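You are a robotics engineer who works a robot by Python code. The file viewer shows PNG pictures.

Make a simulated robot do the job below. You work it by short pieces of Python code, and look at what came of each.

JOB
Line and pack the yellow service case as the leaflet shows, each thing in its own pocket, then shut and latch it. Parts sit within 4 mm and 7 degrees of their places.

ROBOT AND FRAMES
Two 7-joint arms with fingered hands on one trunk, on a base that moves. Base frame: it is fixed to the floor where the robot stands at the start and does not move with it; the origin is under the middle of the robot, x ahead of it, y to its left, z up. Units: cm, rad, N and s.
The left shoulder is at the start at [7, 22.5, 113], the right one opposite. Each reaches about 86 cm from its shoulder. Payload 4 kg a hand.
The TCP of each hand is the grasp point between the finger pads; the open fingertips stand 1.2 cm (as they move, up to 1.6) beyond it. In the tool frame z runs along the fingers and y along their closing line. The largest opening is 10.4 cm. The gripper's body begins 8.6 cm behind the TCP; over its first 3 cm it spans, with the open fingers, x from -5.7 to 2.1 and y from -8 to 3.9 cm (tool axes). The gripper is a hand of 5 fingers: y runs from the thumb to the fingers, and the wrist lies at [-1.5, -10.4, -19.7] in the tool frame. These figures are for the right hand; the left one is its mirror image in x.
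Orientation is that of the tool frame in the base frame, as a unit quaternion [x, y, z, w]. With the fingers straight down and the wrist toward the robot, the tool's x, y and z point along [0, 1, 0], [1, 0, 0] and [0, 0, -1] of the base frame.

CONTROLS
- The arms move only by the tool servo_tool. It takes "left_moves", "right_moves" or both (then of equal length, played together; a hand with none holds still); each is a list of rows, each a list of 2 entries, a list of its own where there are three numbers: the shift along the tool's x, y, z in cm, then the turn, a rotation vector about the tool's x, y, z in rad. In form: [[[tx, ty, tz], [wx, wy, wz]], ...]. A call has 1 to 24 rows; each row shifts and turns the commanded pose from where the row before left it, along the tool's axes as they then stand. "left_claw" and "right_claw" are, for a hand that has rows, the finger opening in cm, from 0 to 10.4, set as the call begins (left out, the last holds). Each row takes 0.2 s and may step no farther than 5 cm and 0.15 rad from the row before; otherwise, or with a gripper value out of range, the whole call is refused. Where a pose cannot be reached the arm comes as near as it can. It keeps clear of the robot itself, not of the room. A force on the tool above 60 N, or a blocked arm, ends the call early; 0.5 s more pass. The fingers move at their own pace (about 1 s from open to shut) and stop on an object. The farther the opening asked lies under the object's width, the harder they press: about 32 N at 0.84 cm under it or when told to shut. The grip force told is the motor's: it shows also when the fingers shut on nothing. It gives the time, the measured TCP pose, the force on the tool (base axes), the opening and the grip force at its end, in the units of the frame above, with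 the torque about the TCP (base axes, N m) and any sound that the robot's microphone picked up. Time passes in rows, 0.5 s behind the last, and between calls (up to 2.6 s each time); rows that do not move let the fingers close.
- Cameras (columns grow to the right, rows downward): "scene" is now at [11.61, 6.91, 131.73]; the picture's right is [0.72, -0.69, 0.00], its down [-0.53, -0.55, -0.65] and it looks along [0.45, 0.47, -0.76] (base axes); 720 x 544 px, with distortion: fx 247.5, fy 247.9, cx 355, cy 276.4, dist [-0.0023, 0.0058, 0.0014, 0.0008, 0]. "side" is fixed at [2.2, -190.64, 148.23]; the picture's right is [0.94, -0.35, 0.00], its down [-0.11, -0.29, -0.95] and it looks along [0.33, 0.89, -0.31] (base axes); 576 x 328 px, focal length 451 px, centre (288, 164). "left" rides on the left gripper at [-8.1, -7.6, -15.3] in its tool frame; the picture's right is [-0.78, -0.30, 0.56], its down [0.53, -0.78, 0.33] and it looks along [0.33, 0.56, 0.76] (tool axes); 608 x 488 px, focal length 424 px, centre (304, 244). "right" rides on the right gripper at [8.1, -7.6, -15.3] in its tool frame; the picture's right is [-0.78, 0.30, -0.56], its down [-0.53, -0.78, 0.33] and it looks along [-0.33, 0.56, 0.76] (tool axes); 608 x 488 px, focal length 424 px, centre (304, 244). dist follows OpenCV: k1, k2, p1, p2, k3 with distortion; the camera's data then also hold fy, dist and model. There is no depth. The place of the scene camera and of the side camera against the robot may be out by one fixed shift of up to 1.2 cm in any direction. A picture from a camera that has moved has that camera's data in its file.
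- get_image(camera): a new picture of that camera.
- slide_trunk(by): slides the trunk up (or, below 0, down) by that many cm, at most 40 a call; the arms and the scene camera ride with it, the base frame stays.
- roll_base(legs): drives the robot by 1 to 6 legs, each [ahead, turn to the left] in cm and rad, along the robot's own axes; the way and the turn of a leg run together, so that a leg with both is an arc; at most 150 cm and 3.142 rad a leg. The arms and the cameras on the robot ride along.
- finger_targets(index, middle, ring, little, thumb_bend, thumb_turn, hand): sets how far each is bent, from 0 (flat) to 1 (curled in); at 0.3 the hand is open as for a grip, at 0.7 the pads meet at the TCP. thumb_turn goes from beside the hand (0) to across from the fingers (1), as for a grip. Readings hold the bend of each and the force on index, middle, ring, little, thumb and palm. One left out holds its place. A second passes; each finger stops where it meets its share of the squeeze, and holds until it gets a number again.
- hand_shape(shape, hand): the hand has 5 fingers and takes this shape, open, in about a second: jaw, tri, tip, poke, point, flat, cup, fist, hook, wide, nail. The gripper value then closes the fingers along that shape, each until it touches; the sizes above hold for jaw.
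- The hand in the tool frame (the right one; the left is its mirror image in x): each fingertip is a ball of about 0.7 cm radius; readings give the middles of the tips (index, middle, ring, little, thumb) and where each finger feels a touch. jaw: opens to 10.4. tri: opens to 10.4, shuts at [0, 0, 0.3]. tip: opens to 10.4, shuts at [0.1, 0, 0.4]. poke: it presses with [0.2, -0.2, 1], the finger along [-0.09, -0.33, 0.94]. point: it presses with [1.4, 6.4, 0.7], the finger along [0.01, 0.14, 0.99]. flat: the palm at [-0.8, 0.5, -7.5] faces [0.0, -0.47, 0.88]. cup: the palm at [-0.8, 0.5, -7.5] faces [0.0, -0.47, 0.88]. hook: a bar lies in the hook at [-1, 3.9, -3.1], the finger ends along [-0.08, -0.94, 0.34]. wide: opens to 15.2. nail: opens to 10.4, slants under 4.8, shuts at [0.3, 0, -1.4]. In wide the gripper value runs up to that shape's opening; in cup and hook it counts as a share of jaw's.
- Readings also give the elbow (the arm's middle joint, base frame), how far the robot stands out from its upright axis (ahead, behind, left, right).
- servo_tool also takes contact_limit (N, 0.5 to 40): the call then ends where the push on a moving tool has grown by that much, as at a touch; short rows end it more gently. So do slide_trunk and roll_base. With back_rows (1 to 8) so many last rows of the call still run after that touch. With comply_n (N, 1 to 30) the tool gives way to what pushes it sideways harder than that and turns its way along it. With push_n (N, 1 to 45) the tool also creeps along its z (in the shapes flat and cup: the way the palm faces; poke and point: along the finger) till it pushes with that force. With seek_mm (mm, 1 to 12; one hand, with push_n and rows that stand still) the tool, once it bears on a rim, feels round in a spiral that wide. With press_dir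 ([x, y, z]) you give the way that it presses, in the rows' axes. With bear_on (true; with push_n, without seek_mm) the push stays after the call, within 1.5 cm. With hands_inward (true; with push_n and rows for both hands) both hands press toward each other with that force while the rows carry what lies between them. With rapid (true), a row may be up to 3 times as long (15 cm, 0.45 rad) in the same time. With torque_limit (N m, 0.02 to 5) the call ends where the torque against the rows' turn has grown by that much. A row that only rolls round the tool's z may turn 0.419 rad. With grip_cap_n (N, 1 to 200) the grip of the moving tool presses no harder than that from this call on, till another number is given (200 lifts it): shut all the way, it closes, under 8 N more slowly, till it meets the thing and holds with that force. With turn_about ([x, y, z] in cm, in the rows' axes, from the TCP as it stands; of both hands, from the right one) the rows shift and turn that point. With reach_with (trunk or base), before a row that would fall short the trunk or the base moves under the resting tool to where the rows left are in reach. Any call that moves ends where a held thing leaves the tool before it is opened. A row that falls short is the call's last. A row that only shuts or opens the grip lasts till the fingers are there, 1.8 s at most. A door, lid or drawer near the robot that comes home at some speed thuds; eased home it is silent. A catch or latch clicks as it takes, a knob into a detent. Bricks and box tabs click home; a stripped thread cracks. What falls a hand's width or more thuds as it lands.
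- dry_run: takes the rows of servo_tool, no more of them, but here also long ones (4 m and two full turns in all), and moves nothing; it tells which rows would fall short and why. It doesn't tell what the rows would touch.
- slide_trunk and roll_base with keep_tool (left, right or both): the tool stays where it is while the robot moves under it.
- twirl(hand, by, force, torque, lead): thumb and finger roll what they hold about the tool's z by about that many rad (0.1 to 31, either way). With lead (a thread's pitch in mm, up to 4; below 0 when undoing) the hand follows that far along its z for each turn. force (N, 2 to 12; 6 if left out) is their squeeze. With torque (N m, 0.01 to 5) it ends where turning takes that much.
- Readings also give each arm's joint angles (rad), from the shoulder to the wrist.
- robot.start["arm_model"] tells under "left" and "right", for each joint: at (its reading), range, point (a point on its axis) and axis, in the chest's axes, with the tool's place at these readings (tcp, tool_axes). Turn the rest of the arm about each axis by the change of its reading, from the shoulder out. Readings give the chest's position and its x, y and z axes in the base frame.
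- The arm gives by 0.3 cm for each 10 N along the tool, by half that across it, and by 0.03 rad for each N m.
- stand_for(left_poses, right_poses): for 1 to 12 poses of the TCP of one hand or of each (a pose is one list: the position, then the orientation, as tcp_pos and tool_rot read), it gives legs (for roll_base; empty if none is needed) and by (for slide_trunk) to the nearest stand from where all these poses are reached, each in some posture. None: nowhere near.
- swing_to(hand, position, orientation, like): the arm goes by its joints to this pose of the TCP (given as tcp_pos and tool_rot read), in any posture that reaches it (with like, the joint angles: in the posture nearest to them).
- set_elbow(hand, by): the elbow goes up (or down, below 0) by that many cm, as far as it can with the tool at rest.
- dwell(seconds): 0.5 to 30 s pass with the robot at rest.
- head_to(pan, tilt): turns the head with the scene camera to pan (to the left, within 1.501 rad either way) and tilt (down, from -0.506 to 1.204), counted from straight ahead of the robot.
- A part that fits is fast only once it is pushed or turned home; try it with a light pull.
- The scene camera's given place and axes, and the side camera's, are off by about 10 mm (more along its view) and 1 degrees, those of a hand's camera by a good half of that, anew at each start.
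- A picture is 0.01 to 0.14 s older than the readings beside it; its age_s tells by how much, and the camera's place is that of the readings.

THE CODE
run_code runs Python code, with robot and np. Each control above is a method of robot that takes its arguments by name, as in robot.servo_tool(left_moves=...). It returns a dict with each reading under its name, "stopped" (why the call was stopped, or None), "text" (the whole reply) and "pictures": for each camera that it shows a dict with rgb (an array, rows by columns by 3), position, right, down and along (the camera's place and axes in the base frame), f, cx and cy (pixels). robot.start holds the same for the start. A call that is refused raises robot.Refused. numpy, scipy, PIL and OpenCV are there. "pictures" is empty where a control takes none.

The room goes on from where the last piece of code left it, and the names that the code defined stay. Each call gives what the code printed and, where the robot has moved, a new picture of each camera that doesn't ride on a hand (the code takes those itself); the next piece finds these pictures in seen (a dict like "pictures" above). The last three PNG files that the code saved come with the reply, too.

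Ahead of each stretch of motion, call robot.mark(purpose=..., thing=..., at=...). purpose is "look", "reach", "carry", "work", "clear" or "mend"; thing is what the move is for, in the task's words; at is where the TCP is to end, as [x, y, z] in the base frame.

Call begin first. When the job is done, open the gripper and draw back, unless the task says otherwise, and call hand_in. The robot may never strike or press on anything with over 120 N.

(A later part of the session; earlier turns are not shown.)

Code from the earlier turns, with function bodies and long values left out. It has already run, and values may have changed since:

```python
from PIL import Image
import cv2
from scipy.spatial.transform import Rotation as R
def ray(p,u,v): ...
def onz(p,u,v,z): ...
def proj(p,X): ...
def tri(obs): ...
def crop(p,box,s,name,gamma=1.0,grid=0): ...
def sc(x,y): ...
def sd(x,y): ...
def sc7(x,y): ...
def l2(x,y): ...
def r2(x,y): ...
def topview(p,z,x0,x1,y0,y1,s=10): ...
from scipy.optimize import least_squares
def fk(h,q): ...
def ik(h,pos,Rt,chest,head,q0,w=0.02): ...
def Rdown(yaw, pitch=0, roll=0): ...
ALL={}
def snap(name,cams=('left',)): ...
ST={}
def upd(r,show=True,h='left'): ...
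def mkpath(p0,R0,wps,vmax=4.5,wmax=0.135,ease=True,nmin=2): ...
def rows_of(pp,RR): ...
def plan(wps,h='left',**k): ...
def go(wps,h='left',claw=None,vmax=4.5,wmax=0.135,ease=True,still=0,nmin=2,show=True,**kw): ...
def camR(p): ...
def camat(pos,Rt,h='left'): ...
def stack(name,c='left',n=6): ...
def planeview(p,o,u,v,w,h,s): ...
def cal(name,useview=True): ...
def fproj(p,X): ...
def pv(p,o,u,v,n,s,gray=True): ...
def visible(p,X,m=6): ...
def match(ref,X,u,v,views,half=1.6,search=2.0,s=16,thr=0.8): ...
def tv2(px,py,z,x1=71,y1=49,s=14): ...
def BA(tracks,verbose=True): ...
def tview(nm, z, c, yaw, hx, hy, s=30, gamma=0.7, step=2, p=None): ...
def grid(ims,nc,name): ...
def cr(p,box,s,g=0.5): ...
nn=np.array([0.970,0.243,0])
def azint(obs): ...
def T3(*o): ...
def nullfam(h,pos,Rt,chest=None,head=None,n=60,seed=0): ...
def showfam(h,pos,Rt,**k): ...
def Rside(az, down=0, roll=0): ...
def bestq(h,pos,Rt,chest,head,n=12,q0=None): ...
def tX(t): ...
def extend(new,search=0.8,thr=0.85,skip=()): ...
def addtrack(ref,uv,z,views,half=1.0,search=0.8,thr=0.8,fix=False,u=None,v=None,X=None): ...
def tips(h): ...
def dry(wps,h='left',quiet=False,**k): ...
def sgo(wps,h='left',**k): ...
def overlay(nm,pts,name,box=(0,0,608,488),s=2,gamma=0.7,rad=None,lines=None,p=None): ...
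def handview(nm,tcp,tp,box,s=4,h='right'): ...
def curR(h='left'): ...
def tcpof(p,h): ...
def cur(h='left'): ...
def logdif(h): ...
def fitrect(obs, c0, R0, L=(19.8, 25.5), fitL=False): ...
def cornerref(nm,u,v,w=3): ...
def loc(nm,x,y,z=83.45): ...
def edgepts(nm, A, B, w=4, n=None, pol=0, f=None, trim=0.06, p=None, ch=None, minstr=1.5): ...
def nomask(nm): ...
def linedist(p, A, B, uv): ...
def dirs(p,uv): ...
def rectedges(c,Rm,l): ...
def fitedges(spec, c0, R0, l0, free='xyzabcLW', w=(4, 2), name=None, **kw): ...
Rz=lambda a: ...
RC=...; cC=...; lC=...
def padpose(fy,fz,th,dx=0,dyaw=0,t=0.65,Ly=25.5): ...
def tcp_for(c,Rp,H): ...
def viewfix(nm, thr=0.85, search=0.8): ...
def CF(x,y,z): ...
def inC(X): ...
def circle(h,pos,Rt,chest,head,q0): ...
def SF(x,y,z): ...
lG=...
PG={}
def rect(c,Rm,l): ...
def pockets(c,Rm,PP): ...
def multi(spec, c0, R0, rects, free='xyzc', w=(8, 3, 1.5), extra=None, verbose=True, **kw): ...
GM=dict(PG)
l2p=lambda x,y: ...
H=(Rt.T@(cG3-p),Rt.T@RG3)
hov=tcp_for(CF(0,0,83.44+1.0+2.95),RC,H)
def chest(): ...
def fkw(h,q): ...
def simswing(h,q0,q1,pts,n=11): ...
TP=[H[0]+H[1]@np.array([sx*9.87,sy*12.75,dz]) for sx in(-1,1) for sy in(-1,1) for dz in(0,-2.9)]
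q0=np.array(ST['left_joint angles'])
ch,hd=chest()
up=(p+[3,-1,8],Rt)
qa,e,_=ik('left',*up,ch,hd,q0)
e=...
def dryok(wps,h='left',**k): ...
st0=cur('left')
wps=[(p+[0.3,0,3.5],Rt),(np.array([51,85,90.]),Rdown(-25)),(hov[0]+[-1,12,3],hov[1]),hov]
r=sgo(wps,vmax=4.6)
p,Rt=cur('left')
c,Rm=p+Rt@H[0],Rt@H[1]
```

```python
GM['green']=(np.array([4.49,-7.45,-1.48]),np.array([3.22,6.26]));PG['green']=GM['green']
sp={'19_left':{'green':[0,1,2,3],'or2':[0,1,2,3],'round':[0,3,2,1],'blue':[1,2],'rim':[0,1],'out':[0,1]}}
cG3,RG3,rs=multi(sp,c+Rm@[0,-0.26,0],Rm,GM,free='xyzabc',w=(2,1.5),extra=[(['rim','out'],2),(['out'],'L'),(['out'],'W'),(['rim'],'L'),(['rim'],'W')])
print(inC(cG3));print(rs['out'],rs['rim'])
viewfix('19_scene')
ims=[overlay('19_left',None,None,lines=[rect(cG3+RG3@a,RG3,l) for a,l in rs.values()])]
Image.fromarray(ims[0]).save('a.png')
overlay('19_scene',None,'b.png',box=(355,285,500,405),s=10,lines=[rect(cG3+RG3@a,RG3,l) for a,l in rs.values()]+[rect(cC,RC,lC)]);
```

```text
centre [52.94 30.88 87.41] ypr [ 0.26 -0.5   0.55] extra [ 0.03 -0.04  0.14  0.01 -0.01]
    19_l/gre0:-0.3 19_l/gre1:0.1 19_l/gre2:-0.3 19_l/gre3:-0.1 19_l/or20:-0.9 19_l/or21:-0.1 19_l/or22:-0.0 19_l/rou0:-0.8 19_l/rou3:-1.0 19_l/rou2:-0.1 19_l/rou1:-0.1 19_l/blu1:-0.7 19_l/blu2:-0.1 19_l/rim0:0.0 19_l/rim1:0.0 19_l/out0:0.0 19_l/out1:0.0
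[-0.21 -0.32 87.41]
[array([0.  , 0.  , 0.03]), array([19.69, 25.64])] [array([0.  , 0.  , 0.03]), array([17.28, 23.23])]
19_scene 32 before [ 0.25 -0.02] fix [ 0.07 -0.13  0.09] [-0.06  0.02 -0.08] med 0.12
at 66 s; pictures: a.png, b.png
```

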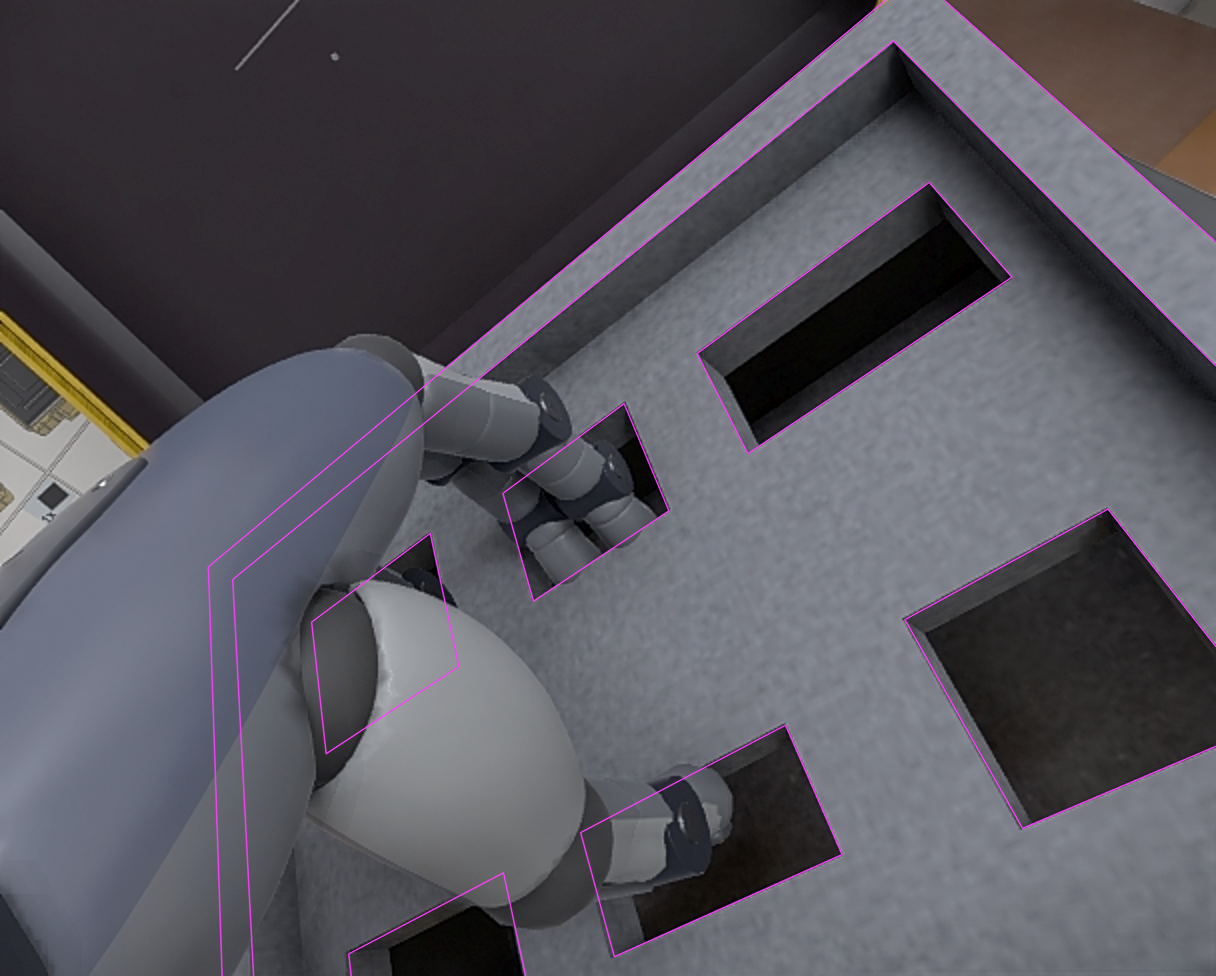

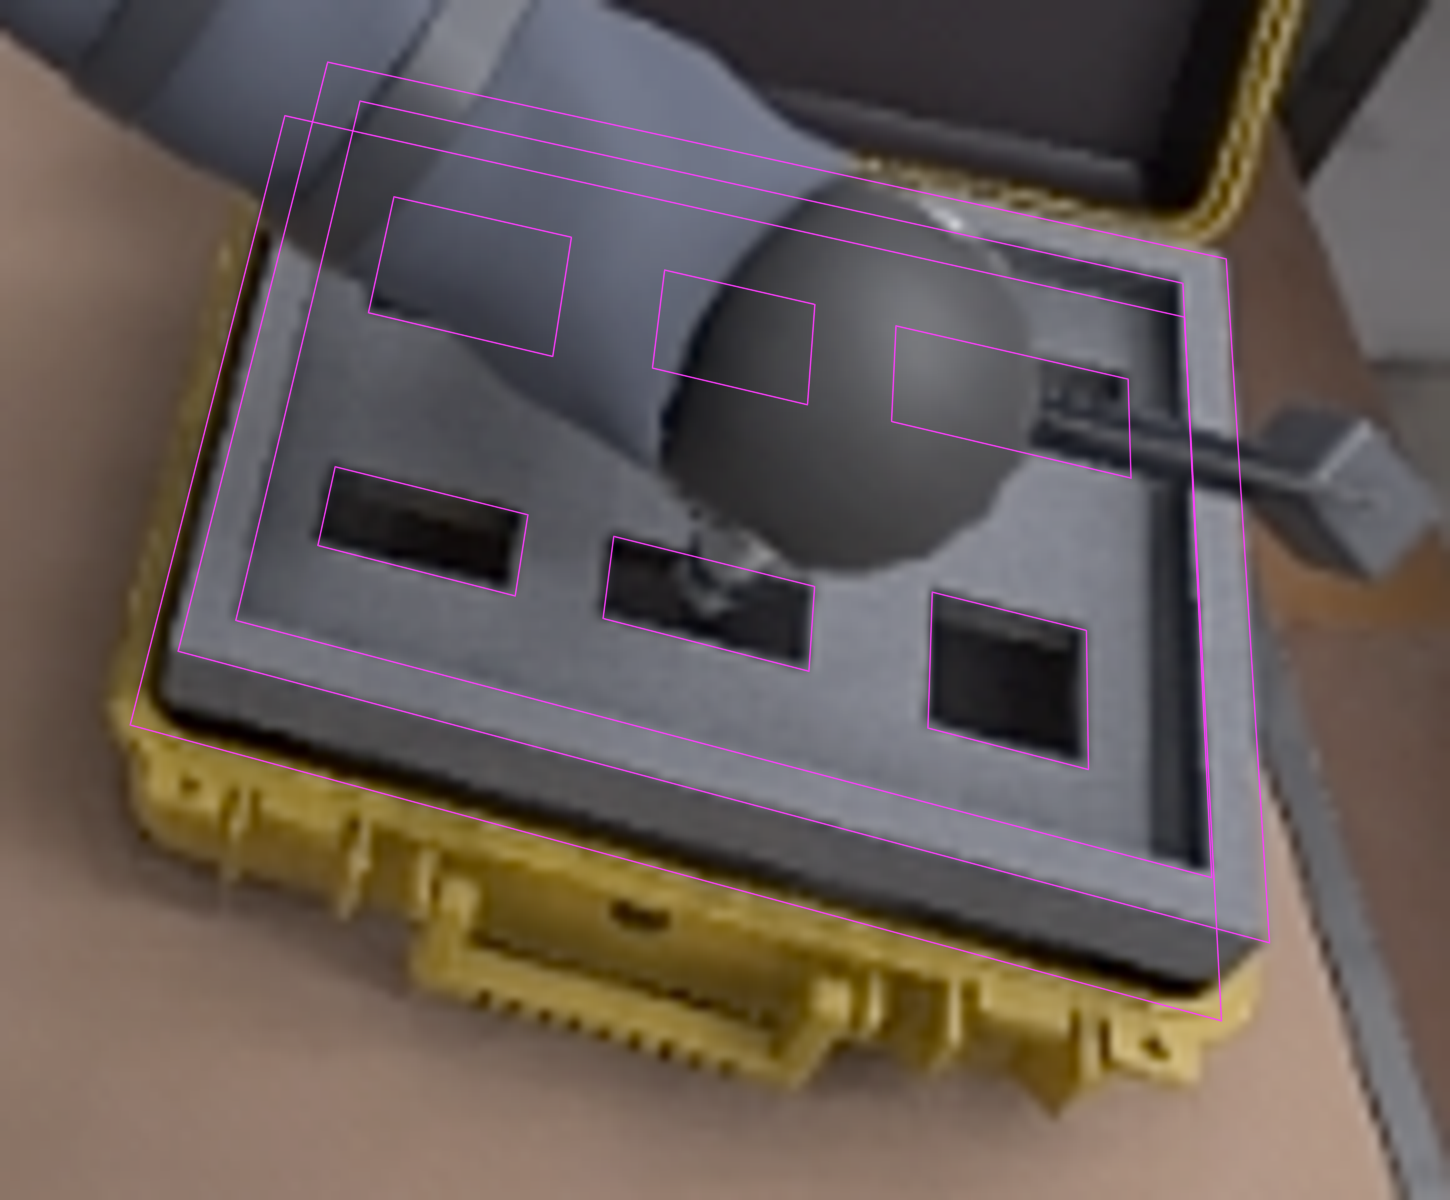

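```python
cC,RC,lC=fitedges({n:[0,1,2,3] for n in['0_left','3_right','0_right','5_right','6_right','7_right','5_scene','15_scene','14_scene']},cC,RC,lC,free='xyzcLW',w=(3,2),trim=0.1,pol=-1,ch=(0.5,0.5,-0.5))
S16=stack('16b','scene')
c2,R2,_=fitedges({'19_scene':[2,3]},cC,RC,lC,free='xy',w=(3,2),trim=0.2,pol=-1,ch=(0.5,0.5,-0.5))
c3,R3,_=multi({'19_scene':{'or1':[0,1,2,3],'round':[0,1,2,3],'or2':[2,1,3],'out':[1]}},cG3,RG3,rs,free='xy')
print('tray in case',inC(cG3),inC(c3))
for nm in['14_scene','15_scene']:
    c,Rm,l=fitedges({nm:[0,1]},CF(0,0,76.1),RC,(19.73,25.5),free='xy',w=(3,2),minstr=1.0,pol=1,f=None);print('pad',inC(c))
c,Rm,l=fitedges({'14_right':[0,1,2],'14_scene':[0,1],'15_scene':[0,1]},CF(0,0,76.1),RC,(19.73,25.5),free='xyzc',w=(5,2),minstr=1.0,pol=1,f=None);print('pad',inC(c))
```

```text
centre [53.08 31.13 83.65] ypr [0.67 0.   0.  ] size [20.69 27.01]
    0_left/0:28,0.2 0_left/2:26,-0.1 0_left/3:19,-0.1 3_right/0:34,-0.0 3_right/1:20,0.7 3_right/2:34,-0.1 3_right/3:21,0.1 0_right/0:26,-0.1 0_right/1:28,-0.1 5_right/0:15,0.1 5_right/2:4,0.0 5_right/3:27,-0.1 6_right/2:15,0.2 6_right/3:20,0.0 7_right/2:2,0.2 7_right/3:14,0.2 5_scene/0:17,0.0 5_scene/1:11,0.1 5_scene/2:22,0.2 5_scene/3:8,0.0 15_scene/0:13,0.2 15_scene/1:9,0.2 15_scene/2:16,0.0 15_scene/3:8,-0.1 14_scene/0:23,-0.1 14_scene/1:14,-0.1 14_scene/2:29,0.2 14_scene/3:9,-0.0
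centre [53.18 31.16 83.65] ypr [0.67 0.   0.  ] size [20.69 27.01]
    19_scene/2:14,-0.0 19_scene/3:7,0.0
centre [53.03 30.99 87.41] ypr [ 0.26 -0.5   0.55] extra []
    19_s/or10:0.0 19_s/or11:0.3 19_s/or12:-0.0 19_s/or13:-0.2 19_s/rou0:-0.1 19_s/rou1:-0.1 19_s/rou2:-0.0 19_s/rou3:0.3 19_s/or22:-0.0 19_s/or21:-0.2 19_s/or23:-0.2 19_s/out1:-0.3
tray in case [-0.14 -0.24 87.41] [-0.05 -0.14 87.41]
centre [53.2  31.06 76.1 ] ypr [0.67 0.   0.  ] size [19.73 25.5 ]
    14_scene/0:19,-0.0 14_scene/1:9,-0.0
pad [ 0.11 -0.07 76.1 ]
centre [53.16 31.14 76.1 ] ypr [0.67 0.   0.  ] size [19.73 25.5 ]
    15_scene/0:11,-0.0 15_scene/1:8,-0.0
pad [ 0.08  0.01 76.1 ]
centre [53.27 31.07 76.  ] ypr [0.58 0.   0.  ] size [19.73 25.5 ]
    14_right/0:27,-0.0 14_right/1:34,-0.0 14_right/2:3,-1.8 14_scene/0:19,-0.0 14_scene/1:9,-0.2 15_scene/0:11,0.1 15_scene/1:8,0.1
pad [ 0.19 -0.06 76.  ]
at 66 s; pictures: none, as the robot has not moved
```

```python
p,Rt=cur('left');H=(Rt.T@(cG3-p),Rt.T@RG3)
w1=tcp_for(CF(0.03,0,86.9),RC,H);w2=tcp_for(CF(0.03,0,79.9),RC,H);w3=tcp_for(CF(0.03,0,78.8),RC,H)
robot.mark(purpose="carry",thing="grey foam tray",at=w3[0].tolist())
def go2(segs,h='left',claw=None,**kw):
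    # segs: [(waypoints,vmax,wmax)], played in one call
    st=cur(h);rows=[]
    for wps,v,w in segs:
        pp,RR=mkpath(*st,wps,vmax=v,wmax=w,ease=False,nmin=1);rows+=rows_of(pp,RR);st=(pp[-1],RR[-1])
    assert len(rows)<=24,len(rows)
    t=robot.dry_run(**{h+'_moves':rows})['text']
    if 'every row is in reach' not in t: print(t);raise RuntimeError('not in reach')
    a={h+'_moves':rows}
    if claw is not None: a[h+'_claw']=claw
    r=upd(robot.servo_tool(**a,**kw),True,h);p,Rm=cur(h)
    print('   err',p-st[0],np.degrees(R.from_matrix(Rm@st[1].T).as_rotvec()),'ff',r[h+'_finger forces'],'T',r[h+'_ft_torque'])
    return r
r=go2([([w1],0.3,0.1),([w2],1.0,0.1),([w3],0.2,0.1)],contact_limit=4)
p,Rt=cur('left');print('tray',inC(p+Rt@H[0]))
L20=stack('20','left');S20=stack('20','scene')
c,Rm=p+Rt@H[0],Rt@H[1]
overlay('20_left',None,'a.png',lines=[rect(c+Rm@a,Rm,l) for a,l in rs.values()]+[rect(cC,RC,lC)]);
```

```text
t 70.8 stop stopped in row 15 (left hand): the force on the tool changed by as much as was asked; the commanded pose now lies on the row's line, as far along as the tool got | pos [53.13, 31.41, 77.67] F [0.2, 1.0, 0.1] w 4.62 g 18.4
   err [0.07 0.07 0.38] [-0.02  0.14  0.1 ] ff [8.2, 8.8, 0.0, 0.1, 17.4, 0.0] T [0.01, -0.01, -0.02]
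tray [ 0.11  0.07 79.18]
at 71 s; pictures: scene, side, a.png
```

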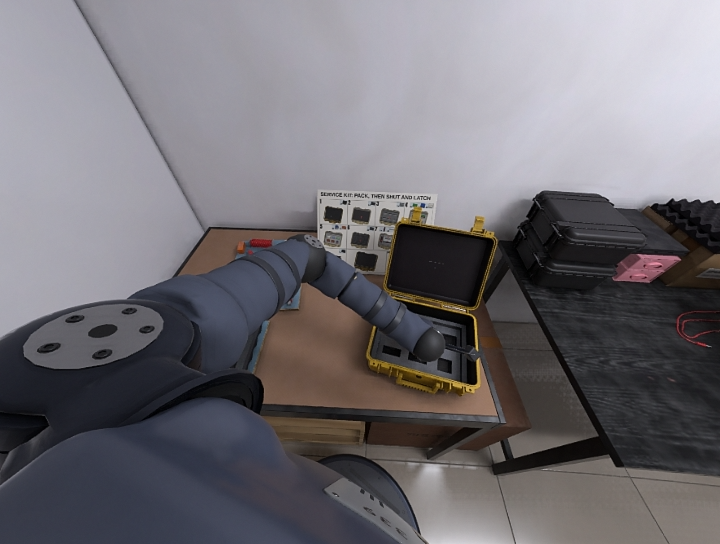

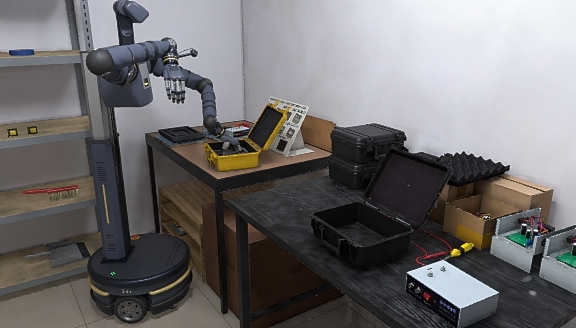

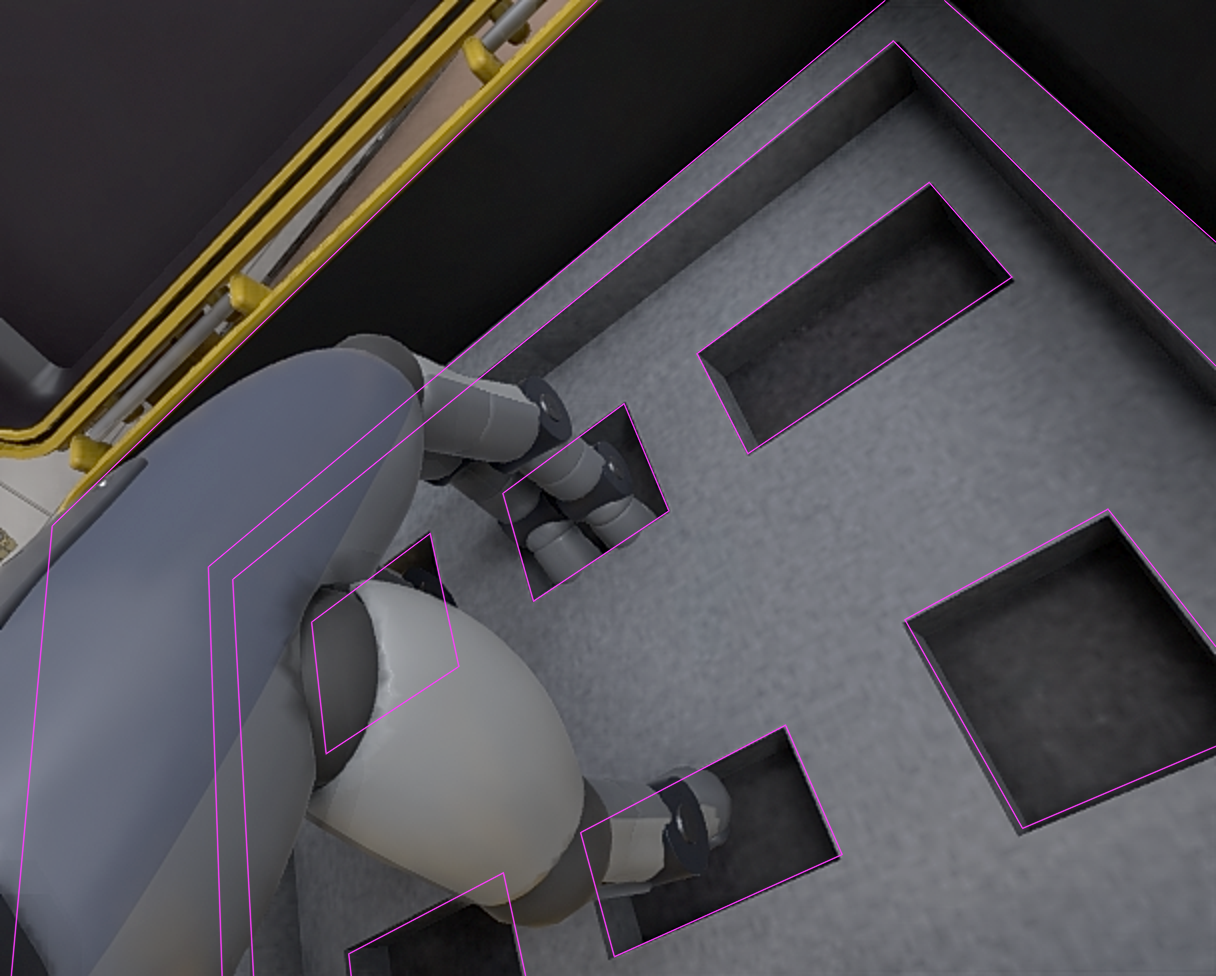

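```python
grid([tview(n,78.3,(70,90),0,22,21,18,0.7) for n in ['5_left','15_left','3_left','14_scene']],2,'a.png')
```

```text
at 71 s; pictures: a.png
```

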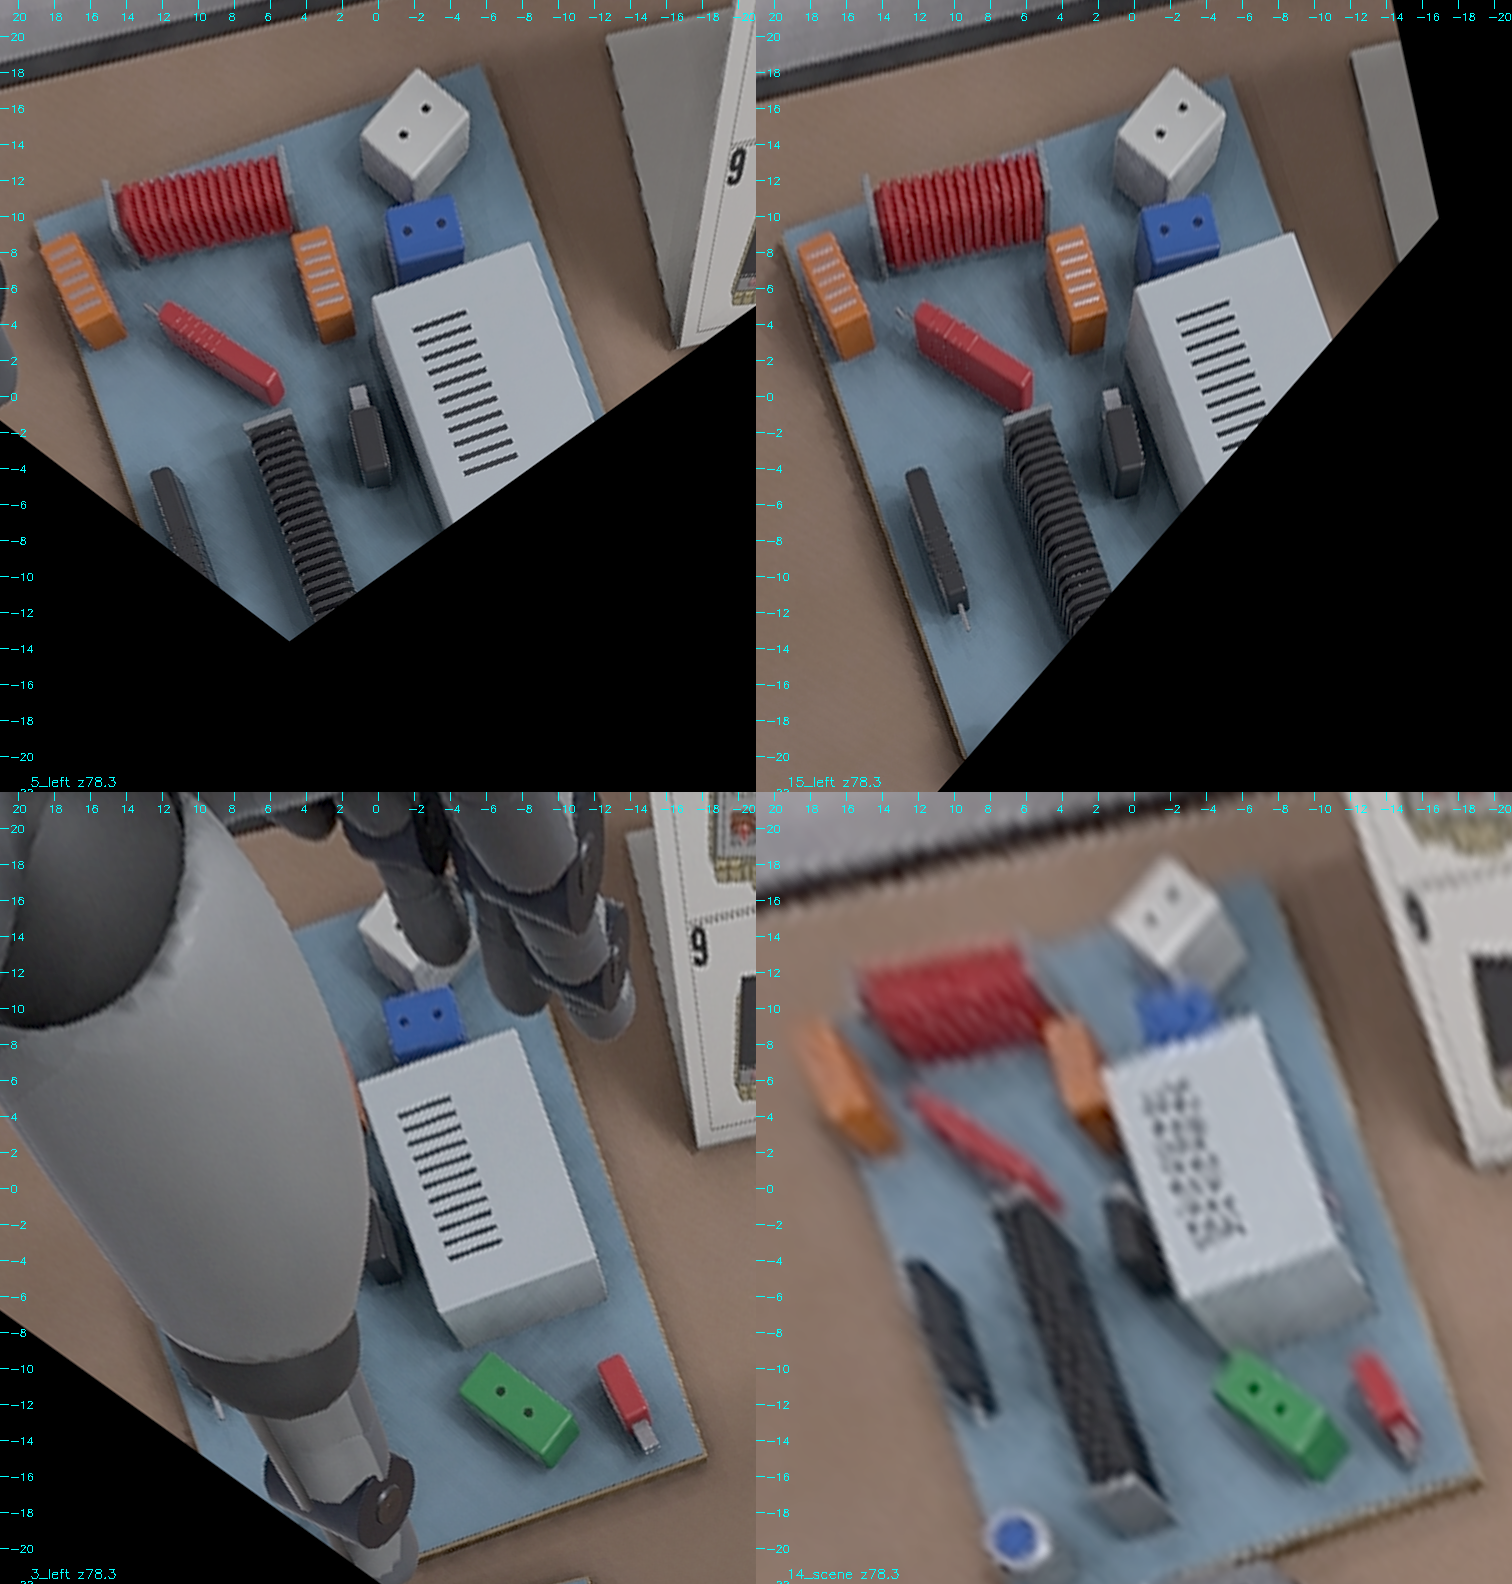

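```python
def toolpt(nm,u,v,x,h='left'):
    p_,R_=tcpof(ALL[nm],h);o,d=ray(cal(nm,False),u/2-.25,v/2-.25);o=R_.T@(o-p_);d=R_.T@d
    return o+d*(x-o[0])/d[0]
print('w10.4',toolpt('15_left',588,418,-1.45),toolpt('15_left',535,397,-1.55),toolpt('15_left',715,893,-0.9))
print('w6.2',toolpt('16_left',603,448,-1.65),toolpt('16_left',540,395,-1.7),toolpt('16_left',683,850,-0.9))
print('w4.75',toolpt('18_left',612,465,-1.65),toolpt('18_left',548,405,-1.7),toolpt('18_left',688,825,-0.9))
print('R w5',toolpt('9_right',615,460,1.35,'right'),toolpt('9_right',680,395,1.45,'right'),toolpt('9_right',525,842,0.9,'right'))
print('R w0',toolpt('10_right',578,567,1.35,'right'),toolpt('10_right',652,487,1.45,'right'),toolpt('10_right',563,715,0.9,'right'))
def tv(nm,a,b,z=78.3): return (nm,*fproj(cal(nm),np.array([70+a,90+b,z]))[0])
def px(nm,x,y):
    k={'5_left':(0,0),'15_left':(756,0),'3_left':(0,792),'14_scene':(756,792)}[nm]
    return tv(nm,22-(y-k[1])/18,21-(x-k[0])/18)
for n,o in dict(white1=[('5_left',403,134),('15_left',1160,133),('14_scene',1150,919)],white2=[('5_left',426,108),('15_left',1183,107),('14_scene',1173,894)],
   blue1=[('5_left',408,231),('15_left',1164,230),('3_left',404,1021)],blue2=[('5_left',441,223),('15_left',1198,222),('3_left',437,1014)],
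   green1=[('3_left',501,1391),('14_scene',1254,1388)],green2=[('3_left',528,1412),('14_scene',1280,1408)],
   instBL=[('5_left',372,297),('15_left',1134,287),('3_left',359,1081)],instBR=[('5_left',531,242),('15_left',1296,232),('3_left',517,1029)],instFL=[('3_left',440,1313),('14_scene',1181,1297)]).items():
    print(n,T3(*[px(*x) for x in o]))
```

```text
w10.4 [-1.45  5.63 -1.11] [-1.55  4.84 -3.57] [-0.9  -5.15 -1.88]
w6.2 [-1.65  4.39 -1.36] [-1.7   4.76 -3.61] [-0.9  -4.46 -2.47]
w4.75 [-1.65  3.94 -1.23] [-1.7   4.58 -3.4 ] [-0.9  -4.03 -2.01]
R w5 [ 1.35  4.13 -0.7 ] [ 1.45  4.8  -2.89] [ 0.9  -4.19 -1.72]
R w0 [ 1.35  1.18 -0.86] [ 1.45  2.27 -3.02] [ 0.9  -1.94 -1.52]
white1 (array([84.04, 88.61, 78.88]), [0.03, 0.08, 0.07])
white2 (array([85.45, 87.35, 78.88]), [0.04, 0.07, 0.05])
blue1 (array([78.89, 88.37, 78.67]), [0.05, 0.05, 0.05])
blue2 (array([79.24, 86.53, 78.75]), [0.04, 0.03, 0.02])
green1 (array([58.53, 83.05, 78.72]), [0.01, 0.01])
green2 (array([57.32, 81.53, 78.86]), [0.01, 0.01])
instBL (array([74.39, 90.2 , 80.06]), [0.06, 0.04, 0.08])
instBR (array([77.03, 81.72, 80.33]), [0.02, 0.02, 0.0])
instFL (array([61.86, 85.75, 80.49]), [0.01, 0.01])
at 71 s; pictures: none, as the robot has not moved
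```

```python
ZM=76.0
PT=dict(white=[84.75,88.0,-41.8,4.8,3.8,2.85],blue=[79.06,87.45,-79,3.8,3.0,2.75],green=[57.92,82.3,51.5,5.85,2.8,2.8],orA=[76.9,93.2,14,4.8,2.0,2.5],orB=[76.6,107.0,28,4.8,2.0,2.5],
 round=[50.5,96.55,0,3.4,3.4,2.4],rcoil=[81.0,99.9,102,10.0,2.9,2.9],bcoil=[60.8,93.6,15.5,16.2,2.9,2.9],inst=[69.5,83.8,18.5,13.2,8.9,4.25],
 rprobe=[73.2,99.0,57,7.0,1.1,2.0],bprobe=[62.3,101.1,197,7.4,1.1,2.0],bclip=[67.6,90.5,12,3.4,1.4,2.0],rclip=[59.2,76.5,202,3.4,1.4,2.0])
SG=np.array([[sx,sy,sz] for sx in(1,-1) for sy in(1,-1) for sz in(1,-1)])
def boxof(n):
    x,y,a,L_,W_,H_=PT[n];return np.array([x,y,ZM+H_/2]),Rz(a),np.array([L_,W_,H_])
def corners(c,Rm,d): return (SG*np.array(d)/2)@Rm.T+c
def boxlines(c,Rm,d):
    K=corners(c,Rm,d);return [K[[0,2,6,4]],K[[1,3,7,5]]]+[K[[i,i+1]] for i in(0,2,4,6)]
def hitbox(o,X,box,pad=0.1):
    c,Rm,d=box;a=Rm.T@(o-c);b=Rm.T@(X-o);b[np.abs(b)<1e-9]=1e-9
    t1=(-d/2-pad-a)/b;t2=(d/2+pad-a)/b;lo=np.minimum(t1,t2).max();hi=np.maximum(t1,t2).min()
    return lo<hi and 0<lo<1
def siledges(p,c,Rm,d):
    K=corners(c,Rm,d);o=Rm.T@(p['position']-c);vis=lambda ax,s: s*o[ax]>d[ax]/2
    out=[]
    for i in range(8):
        for j in range(i+1,8):
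            df=np.nonzero(SG[i]!=SG[j])[0]
            if len(df)==1:
                a,b=[k for k in range(3) if k!=df[0]]
                if vis(a,SG[i][a])!=vis(b,SG[i][b]): out.append((i,j))
    return out
def coledge(p,X,Dv,w,ref=None):
    img=p['rgb'];c=fproj(p,X)[0];d=fproj(p,X+1e-2*Dv)[0]-c;d/=np.linalg.norm(d);nr=np.array([-d[1],d[0]])
    if not(w+4<c[0]<img.shape[1]-w-4 and w+4<c[1]<img.shape[0]-w-4): return None
    ss=np.arange(-w-1,w+1.01,0.25);G=(c+ss[:,None,None]*nr+np.arange(-2,2.1)[None,:,None]*d).astype(np.float32)
    pr=cv2.remap(img,G[...,0],G[...,1],cv2.INTER_CUBIC).astype(np.float32).mean(1)
    pr=np.log(pr+15);pr=pr-0.5*pr.mean(1,keepdims=True)
    s_=np.linalg.norm(np.gradient(cv2.GaussianBlur(pr.reshape(-1,1,3),(0,0),2).reshape(-1,3),axis=0),axis=1)*4
    s2=s_*np.exp(-0.5*(ss/(1.5*w))**2);k=np.argmax(s2[4:-4])+4
    if s_[k]<0.02 or k in(4,len(s_)-5): return None
    dk=np.clip((s_[k-1]-s_[k+1])/(2*(s_[k-1]-2*s_[k]+s_[k+1])-1e-9),-1,1)
    return c+(ss[k]+0.25*dk)*nr
def fitbox(views,box,free='xyc',w=(3,2,1.5),occ=(),mask=None,rr=0.2,ground=True,verbose=True,prior=0.3,nobottom=False):
    c0,R0,d0=box;idx=['xyzabcLWH'.index(k) for k in free]
    def mk(v):
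        x=np.zeros(9);x[idx]=v;d=d0+x[6:]
        return c0+x[:3]+(np.array([0,0,x[8]/2]) if ground else 0),R.from_rotvec(x[3:6]/3).as_matrix()@R0,d
    v=np.zeros(len(idx))
    for wi in w:
        c,Rm,d=mk(v);K=corners(c,Rm,d-2*rr);dat=[]
        for nm in views:
            p=cal(nm);mk_=mask if mask is not None else nomask(nm)
            for i,j in siledges(p,c,Rm,d):
                if nobottom and SG[i][2]<0 and SG[j][2]<0: continue
                nrm=np.cross(K[i]-p['position'],K[j]-p['position']);nrm/=np.linalg.norm(nrm);sg=np.sign(nrm@(K[i]-c))
                Lp=np.linalg.norm(np.subtract(*fproj(p,K[[i,j]])));uv=[]
                for t in np.linspace(0.12,0.88,int(np.clip(Lp/5,2,14))):
                    X=K[i]+t*(K[j]-K[i])+sg*rr*nrm
                    if (X-p['position'])@p['along']<3 or any(hitbox(p['position'],X,b) for b in occ): continue
                    e=coledge(p,X,K[j]-K[i],wi if p['cam']!='scene' else min(wi,1.5))
                    if e is not None and (mk_ is None or mk_(e)): uv.append(e)
                if uv: dat.append((p,i,j,sg,dirs(p,uv)))
        def f(v):
            c,Rm,d=mk(v);K=corners(c,Rm,d-2*rr)
            return np.concatenate([linedist(p,K[i],K[j],dd)-sg*rr*p['f']/np.linalg.norm((K[i]+K[j])/2-p['position']) for p,i,j,sg,dd in dat]+[v*prior])
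        s=least_squares(f,v,loss='cauchy',f_scale=0.5);v=s.x
    c,Rm,d=mk(v)
    if verbose: print('  c',c,'ypr',R.from_matrix(Rm).as_euler('ZXY',degrees=True),'d',d,'n',len(s.fun),'med %.2f'%np.median(np.abs(s.fun)))
    return c,Rm,d
def setpt(n,b): PT[n]=[b[0][0],b[0][1],np.degrees(np.arctan2(b[1][1,0],b[1][0,0])),*b[2]]
VV=['3_left','5_left','15_left','16_left','14_scene','5_scene']
for it in range(2):
  for n in PT:
    if n in('round',): continue
    if it: print(n,end='')
    b=fitbox(VV+(['6_right'] if n=='rclip' else []),boxof(n),free='xycLWH' if n not in('rcoil','bcoil') else 'xyc',occ=[boxof(k) for k in PT if k!=n],verbose=bool(it),prior=1.0);setpt(n,b)
Ls=sum([boxlines(*boxof(n)) for n in PT],[])
overlay('15_left',None,'a.png',box=(370,50,608,320),s=5,lines=Ls);overlay('3_left',None,'b.png',box=(210,230,460,400),s=5,lines=Ls);overlay('16_left',None,'c.png',box=(160,0,480,200),s=4,lines=Ls);
```

```text
white  c [84.98 87.99 77.3 ] ypr [-40.92   0.     0.  ] d [4.97 3.93 2.6 ] n 69 med 0.09
blue  c [79.05 87.48 77.34] ypr [-76.46   0.     0.  ] d [3.88 3.16 2.68] n 48 med 0.13
green  c [58.06 82.41 77.25] ypr [52.57  0.    0.  ] d [5.93 2.8  2.49] n 81 med 0.17
orA  c [76.8  93.17 77.26] ypr [16.43  0.    0.  ] d [4.9  2.24 2.52] n 64 med 0.13
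orB  c [ 76.4  106.78  77.31] ypr [24.77  0.    0.  ] d [4.71 2.18 2.62] n 82 med 0.18
rcoil  c [80.59 99.72 77.45] ypr [101.24   0.     0.  ] d [10.   2.9  2.9] n 76 med 0.34
bcoil  c [60.66 93.47 77.45] ypr [19.66  0.    0.  ] d [16.2  2.9  2.9] n 115 med 0.57
inst  c [69.62 83.9  78.22] ypr [19.59  0.    0.  ] d [12.84  8.99  4.43] n 183 med 0.16
rprobe  c [72.92 98.98 77.21] ypr [56.78  0.    0.  ] d [7.24 1.18 2.43] n 94 med 0.17
bprobe  c [ 62.67 101.11  77.23] ypr [-160.91    0.      0.  ] d [6.87 1.28 2.46] n 108 med 0.20
bclip  c [67.68 90.54 77.23] ypr [12.86  0.    0.  ] d [3.35 1.67 2.46] n 78 med 0.15
rclip  c [59.   76.59 77.42] ypr [-154.05    0.      0.  ] d [2.84 1.52 2.85] n 55 med 0.23
at 71 s; pictures: a.png, b.png, c.png
```

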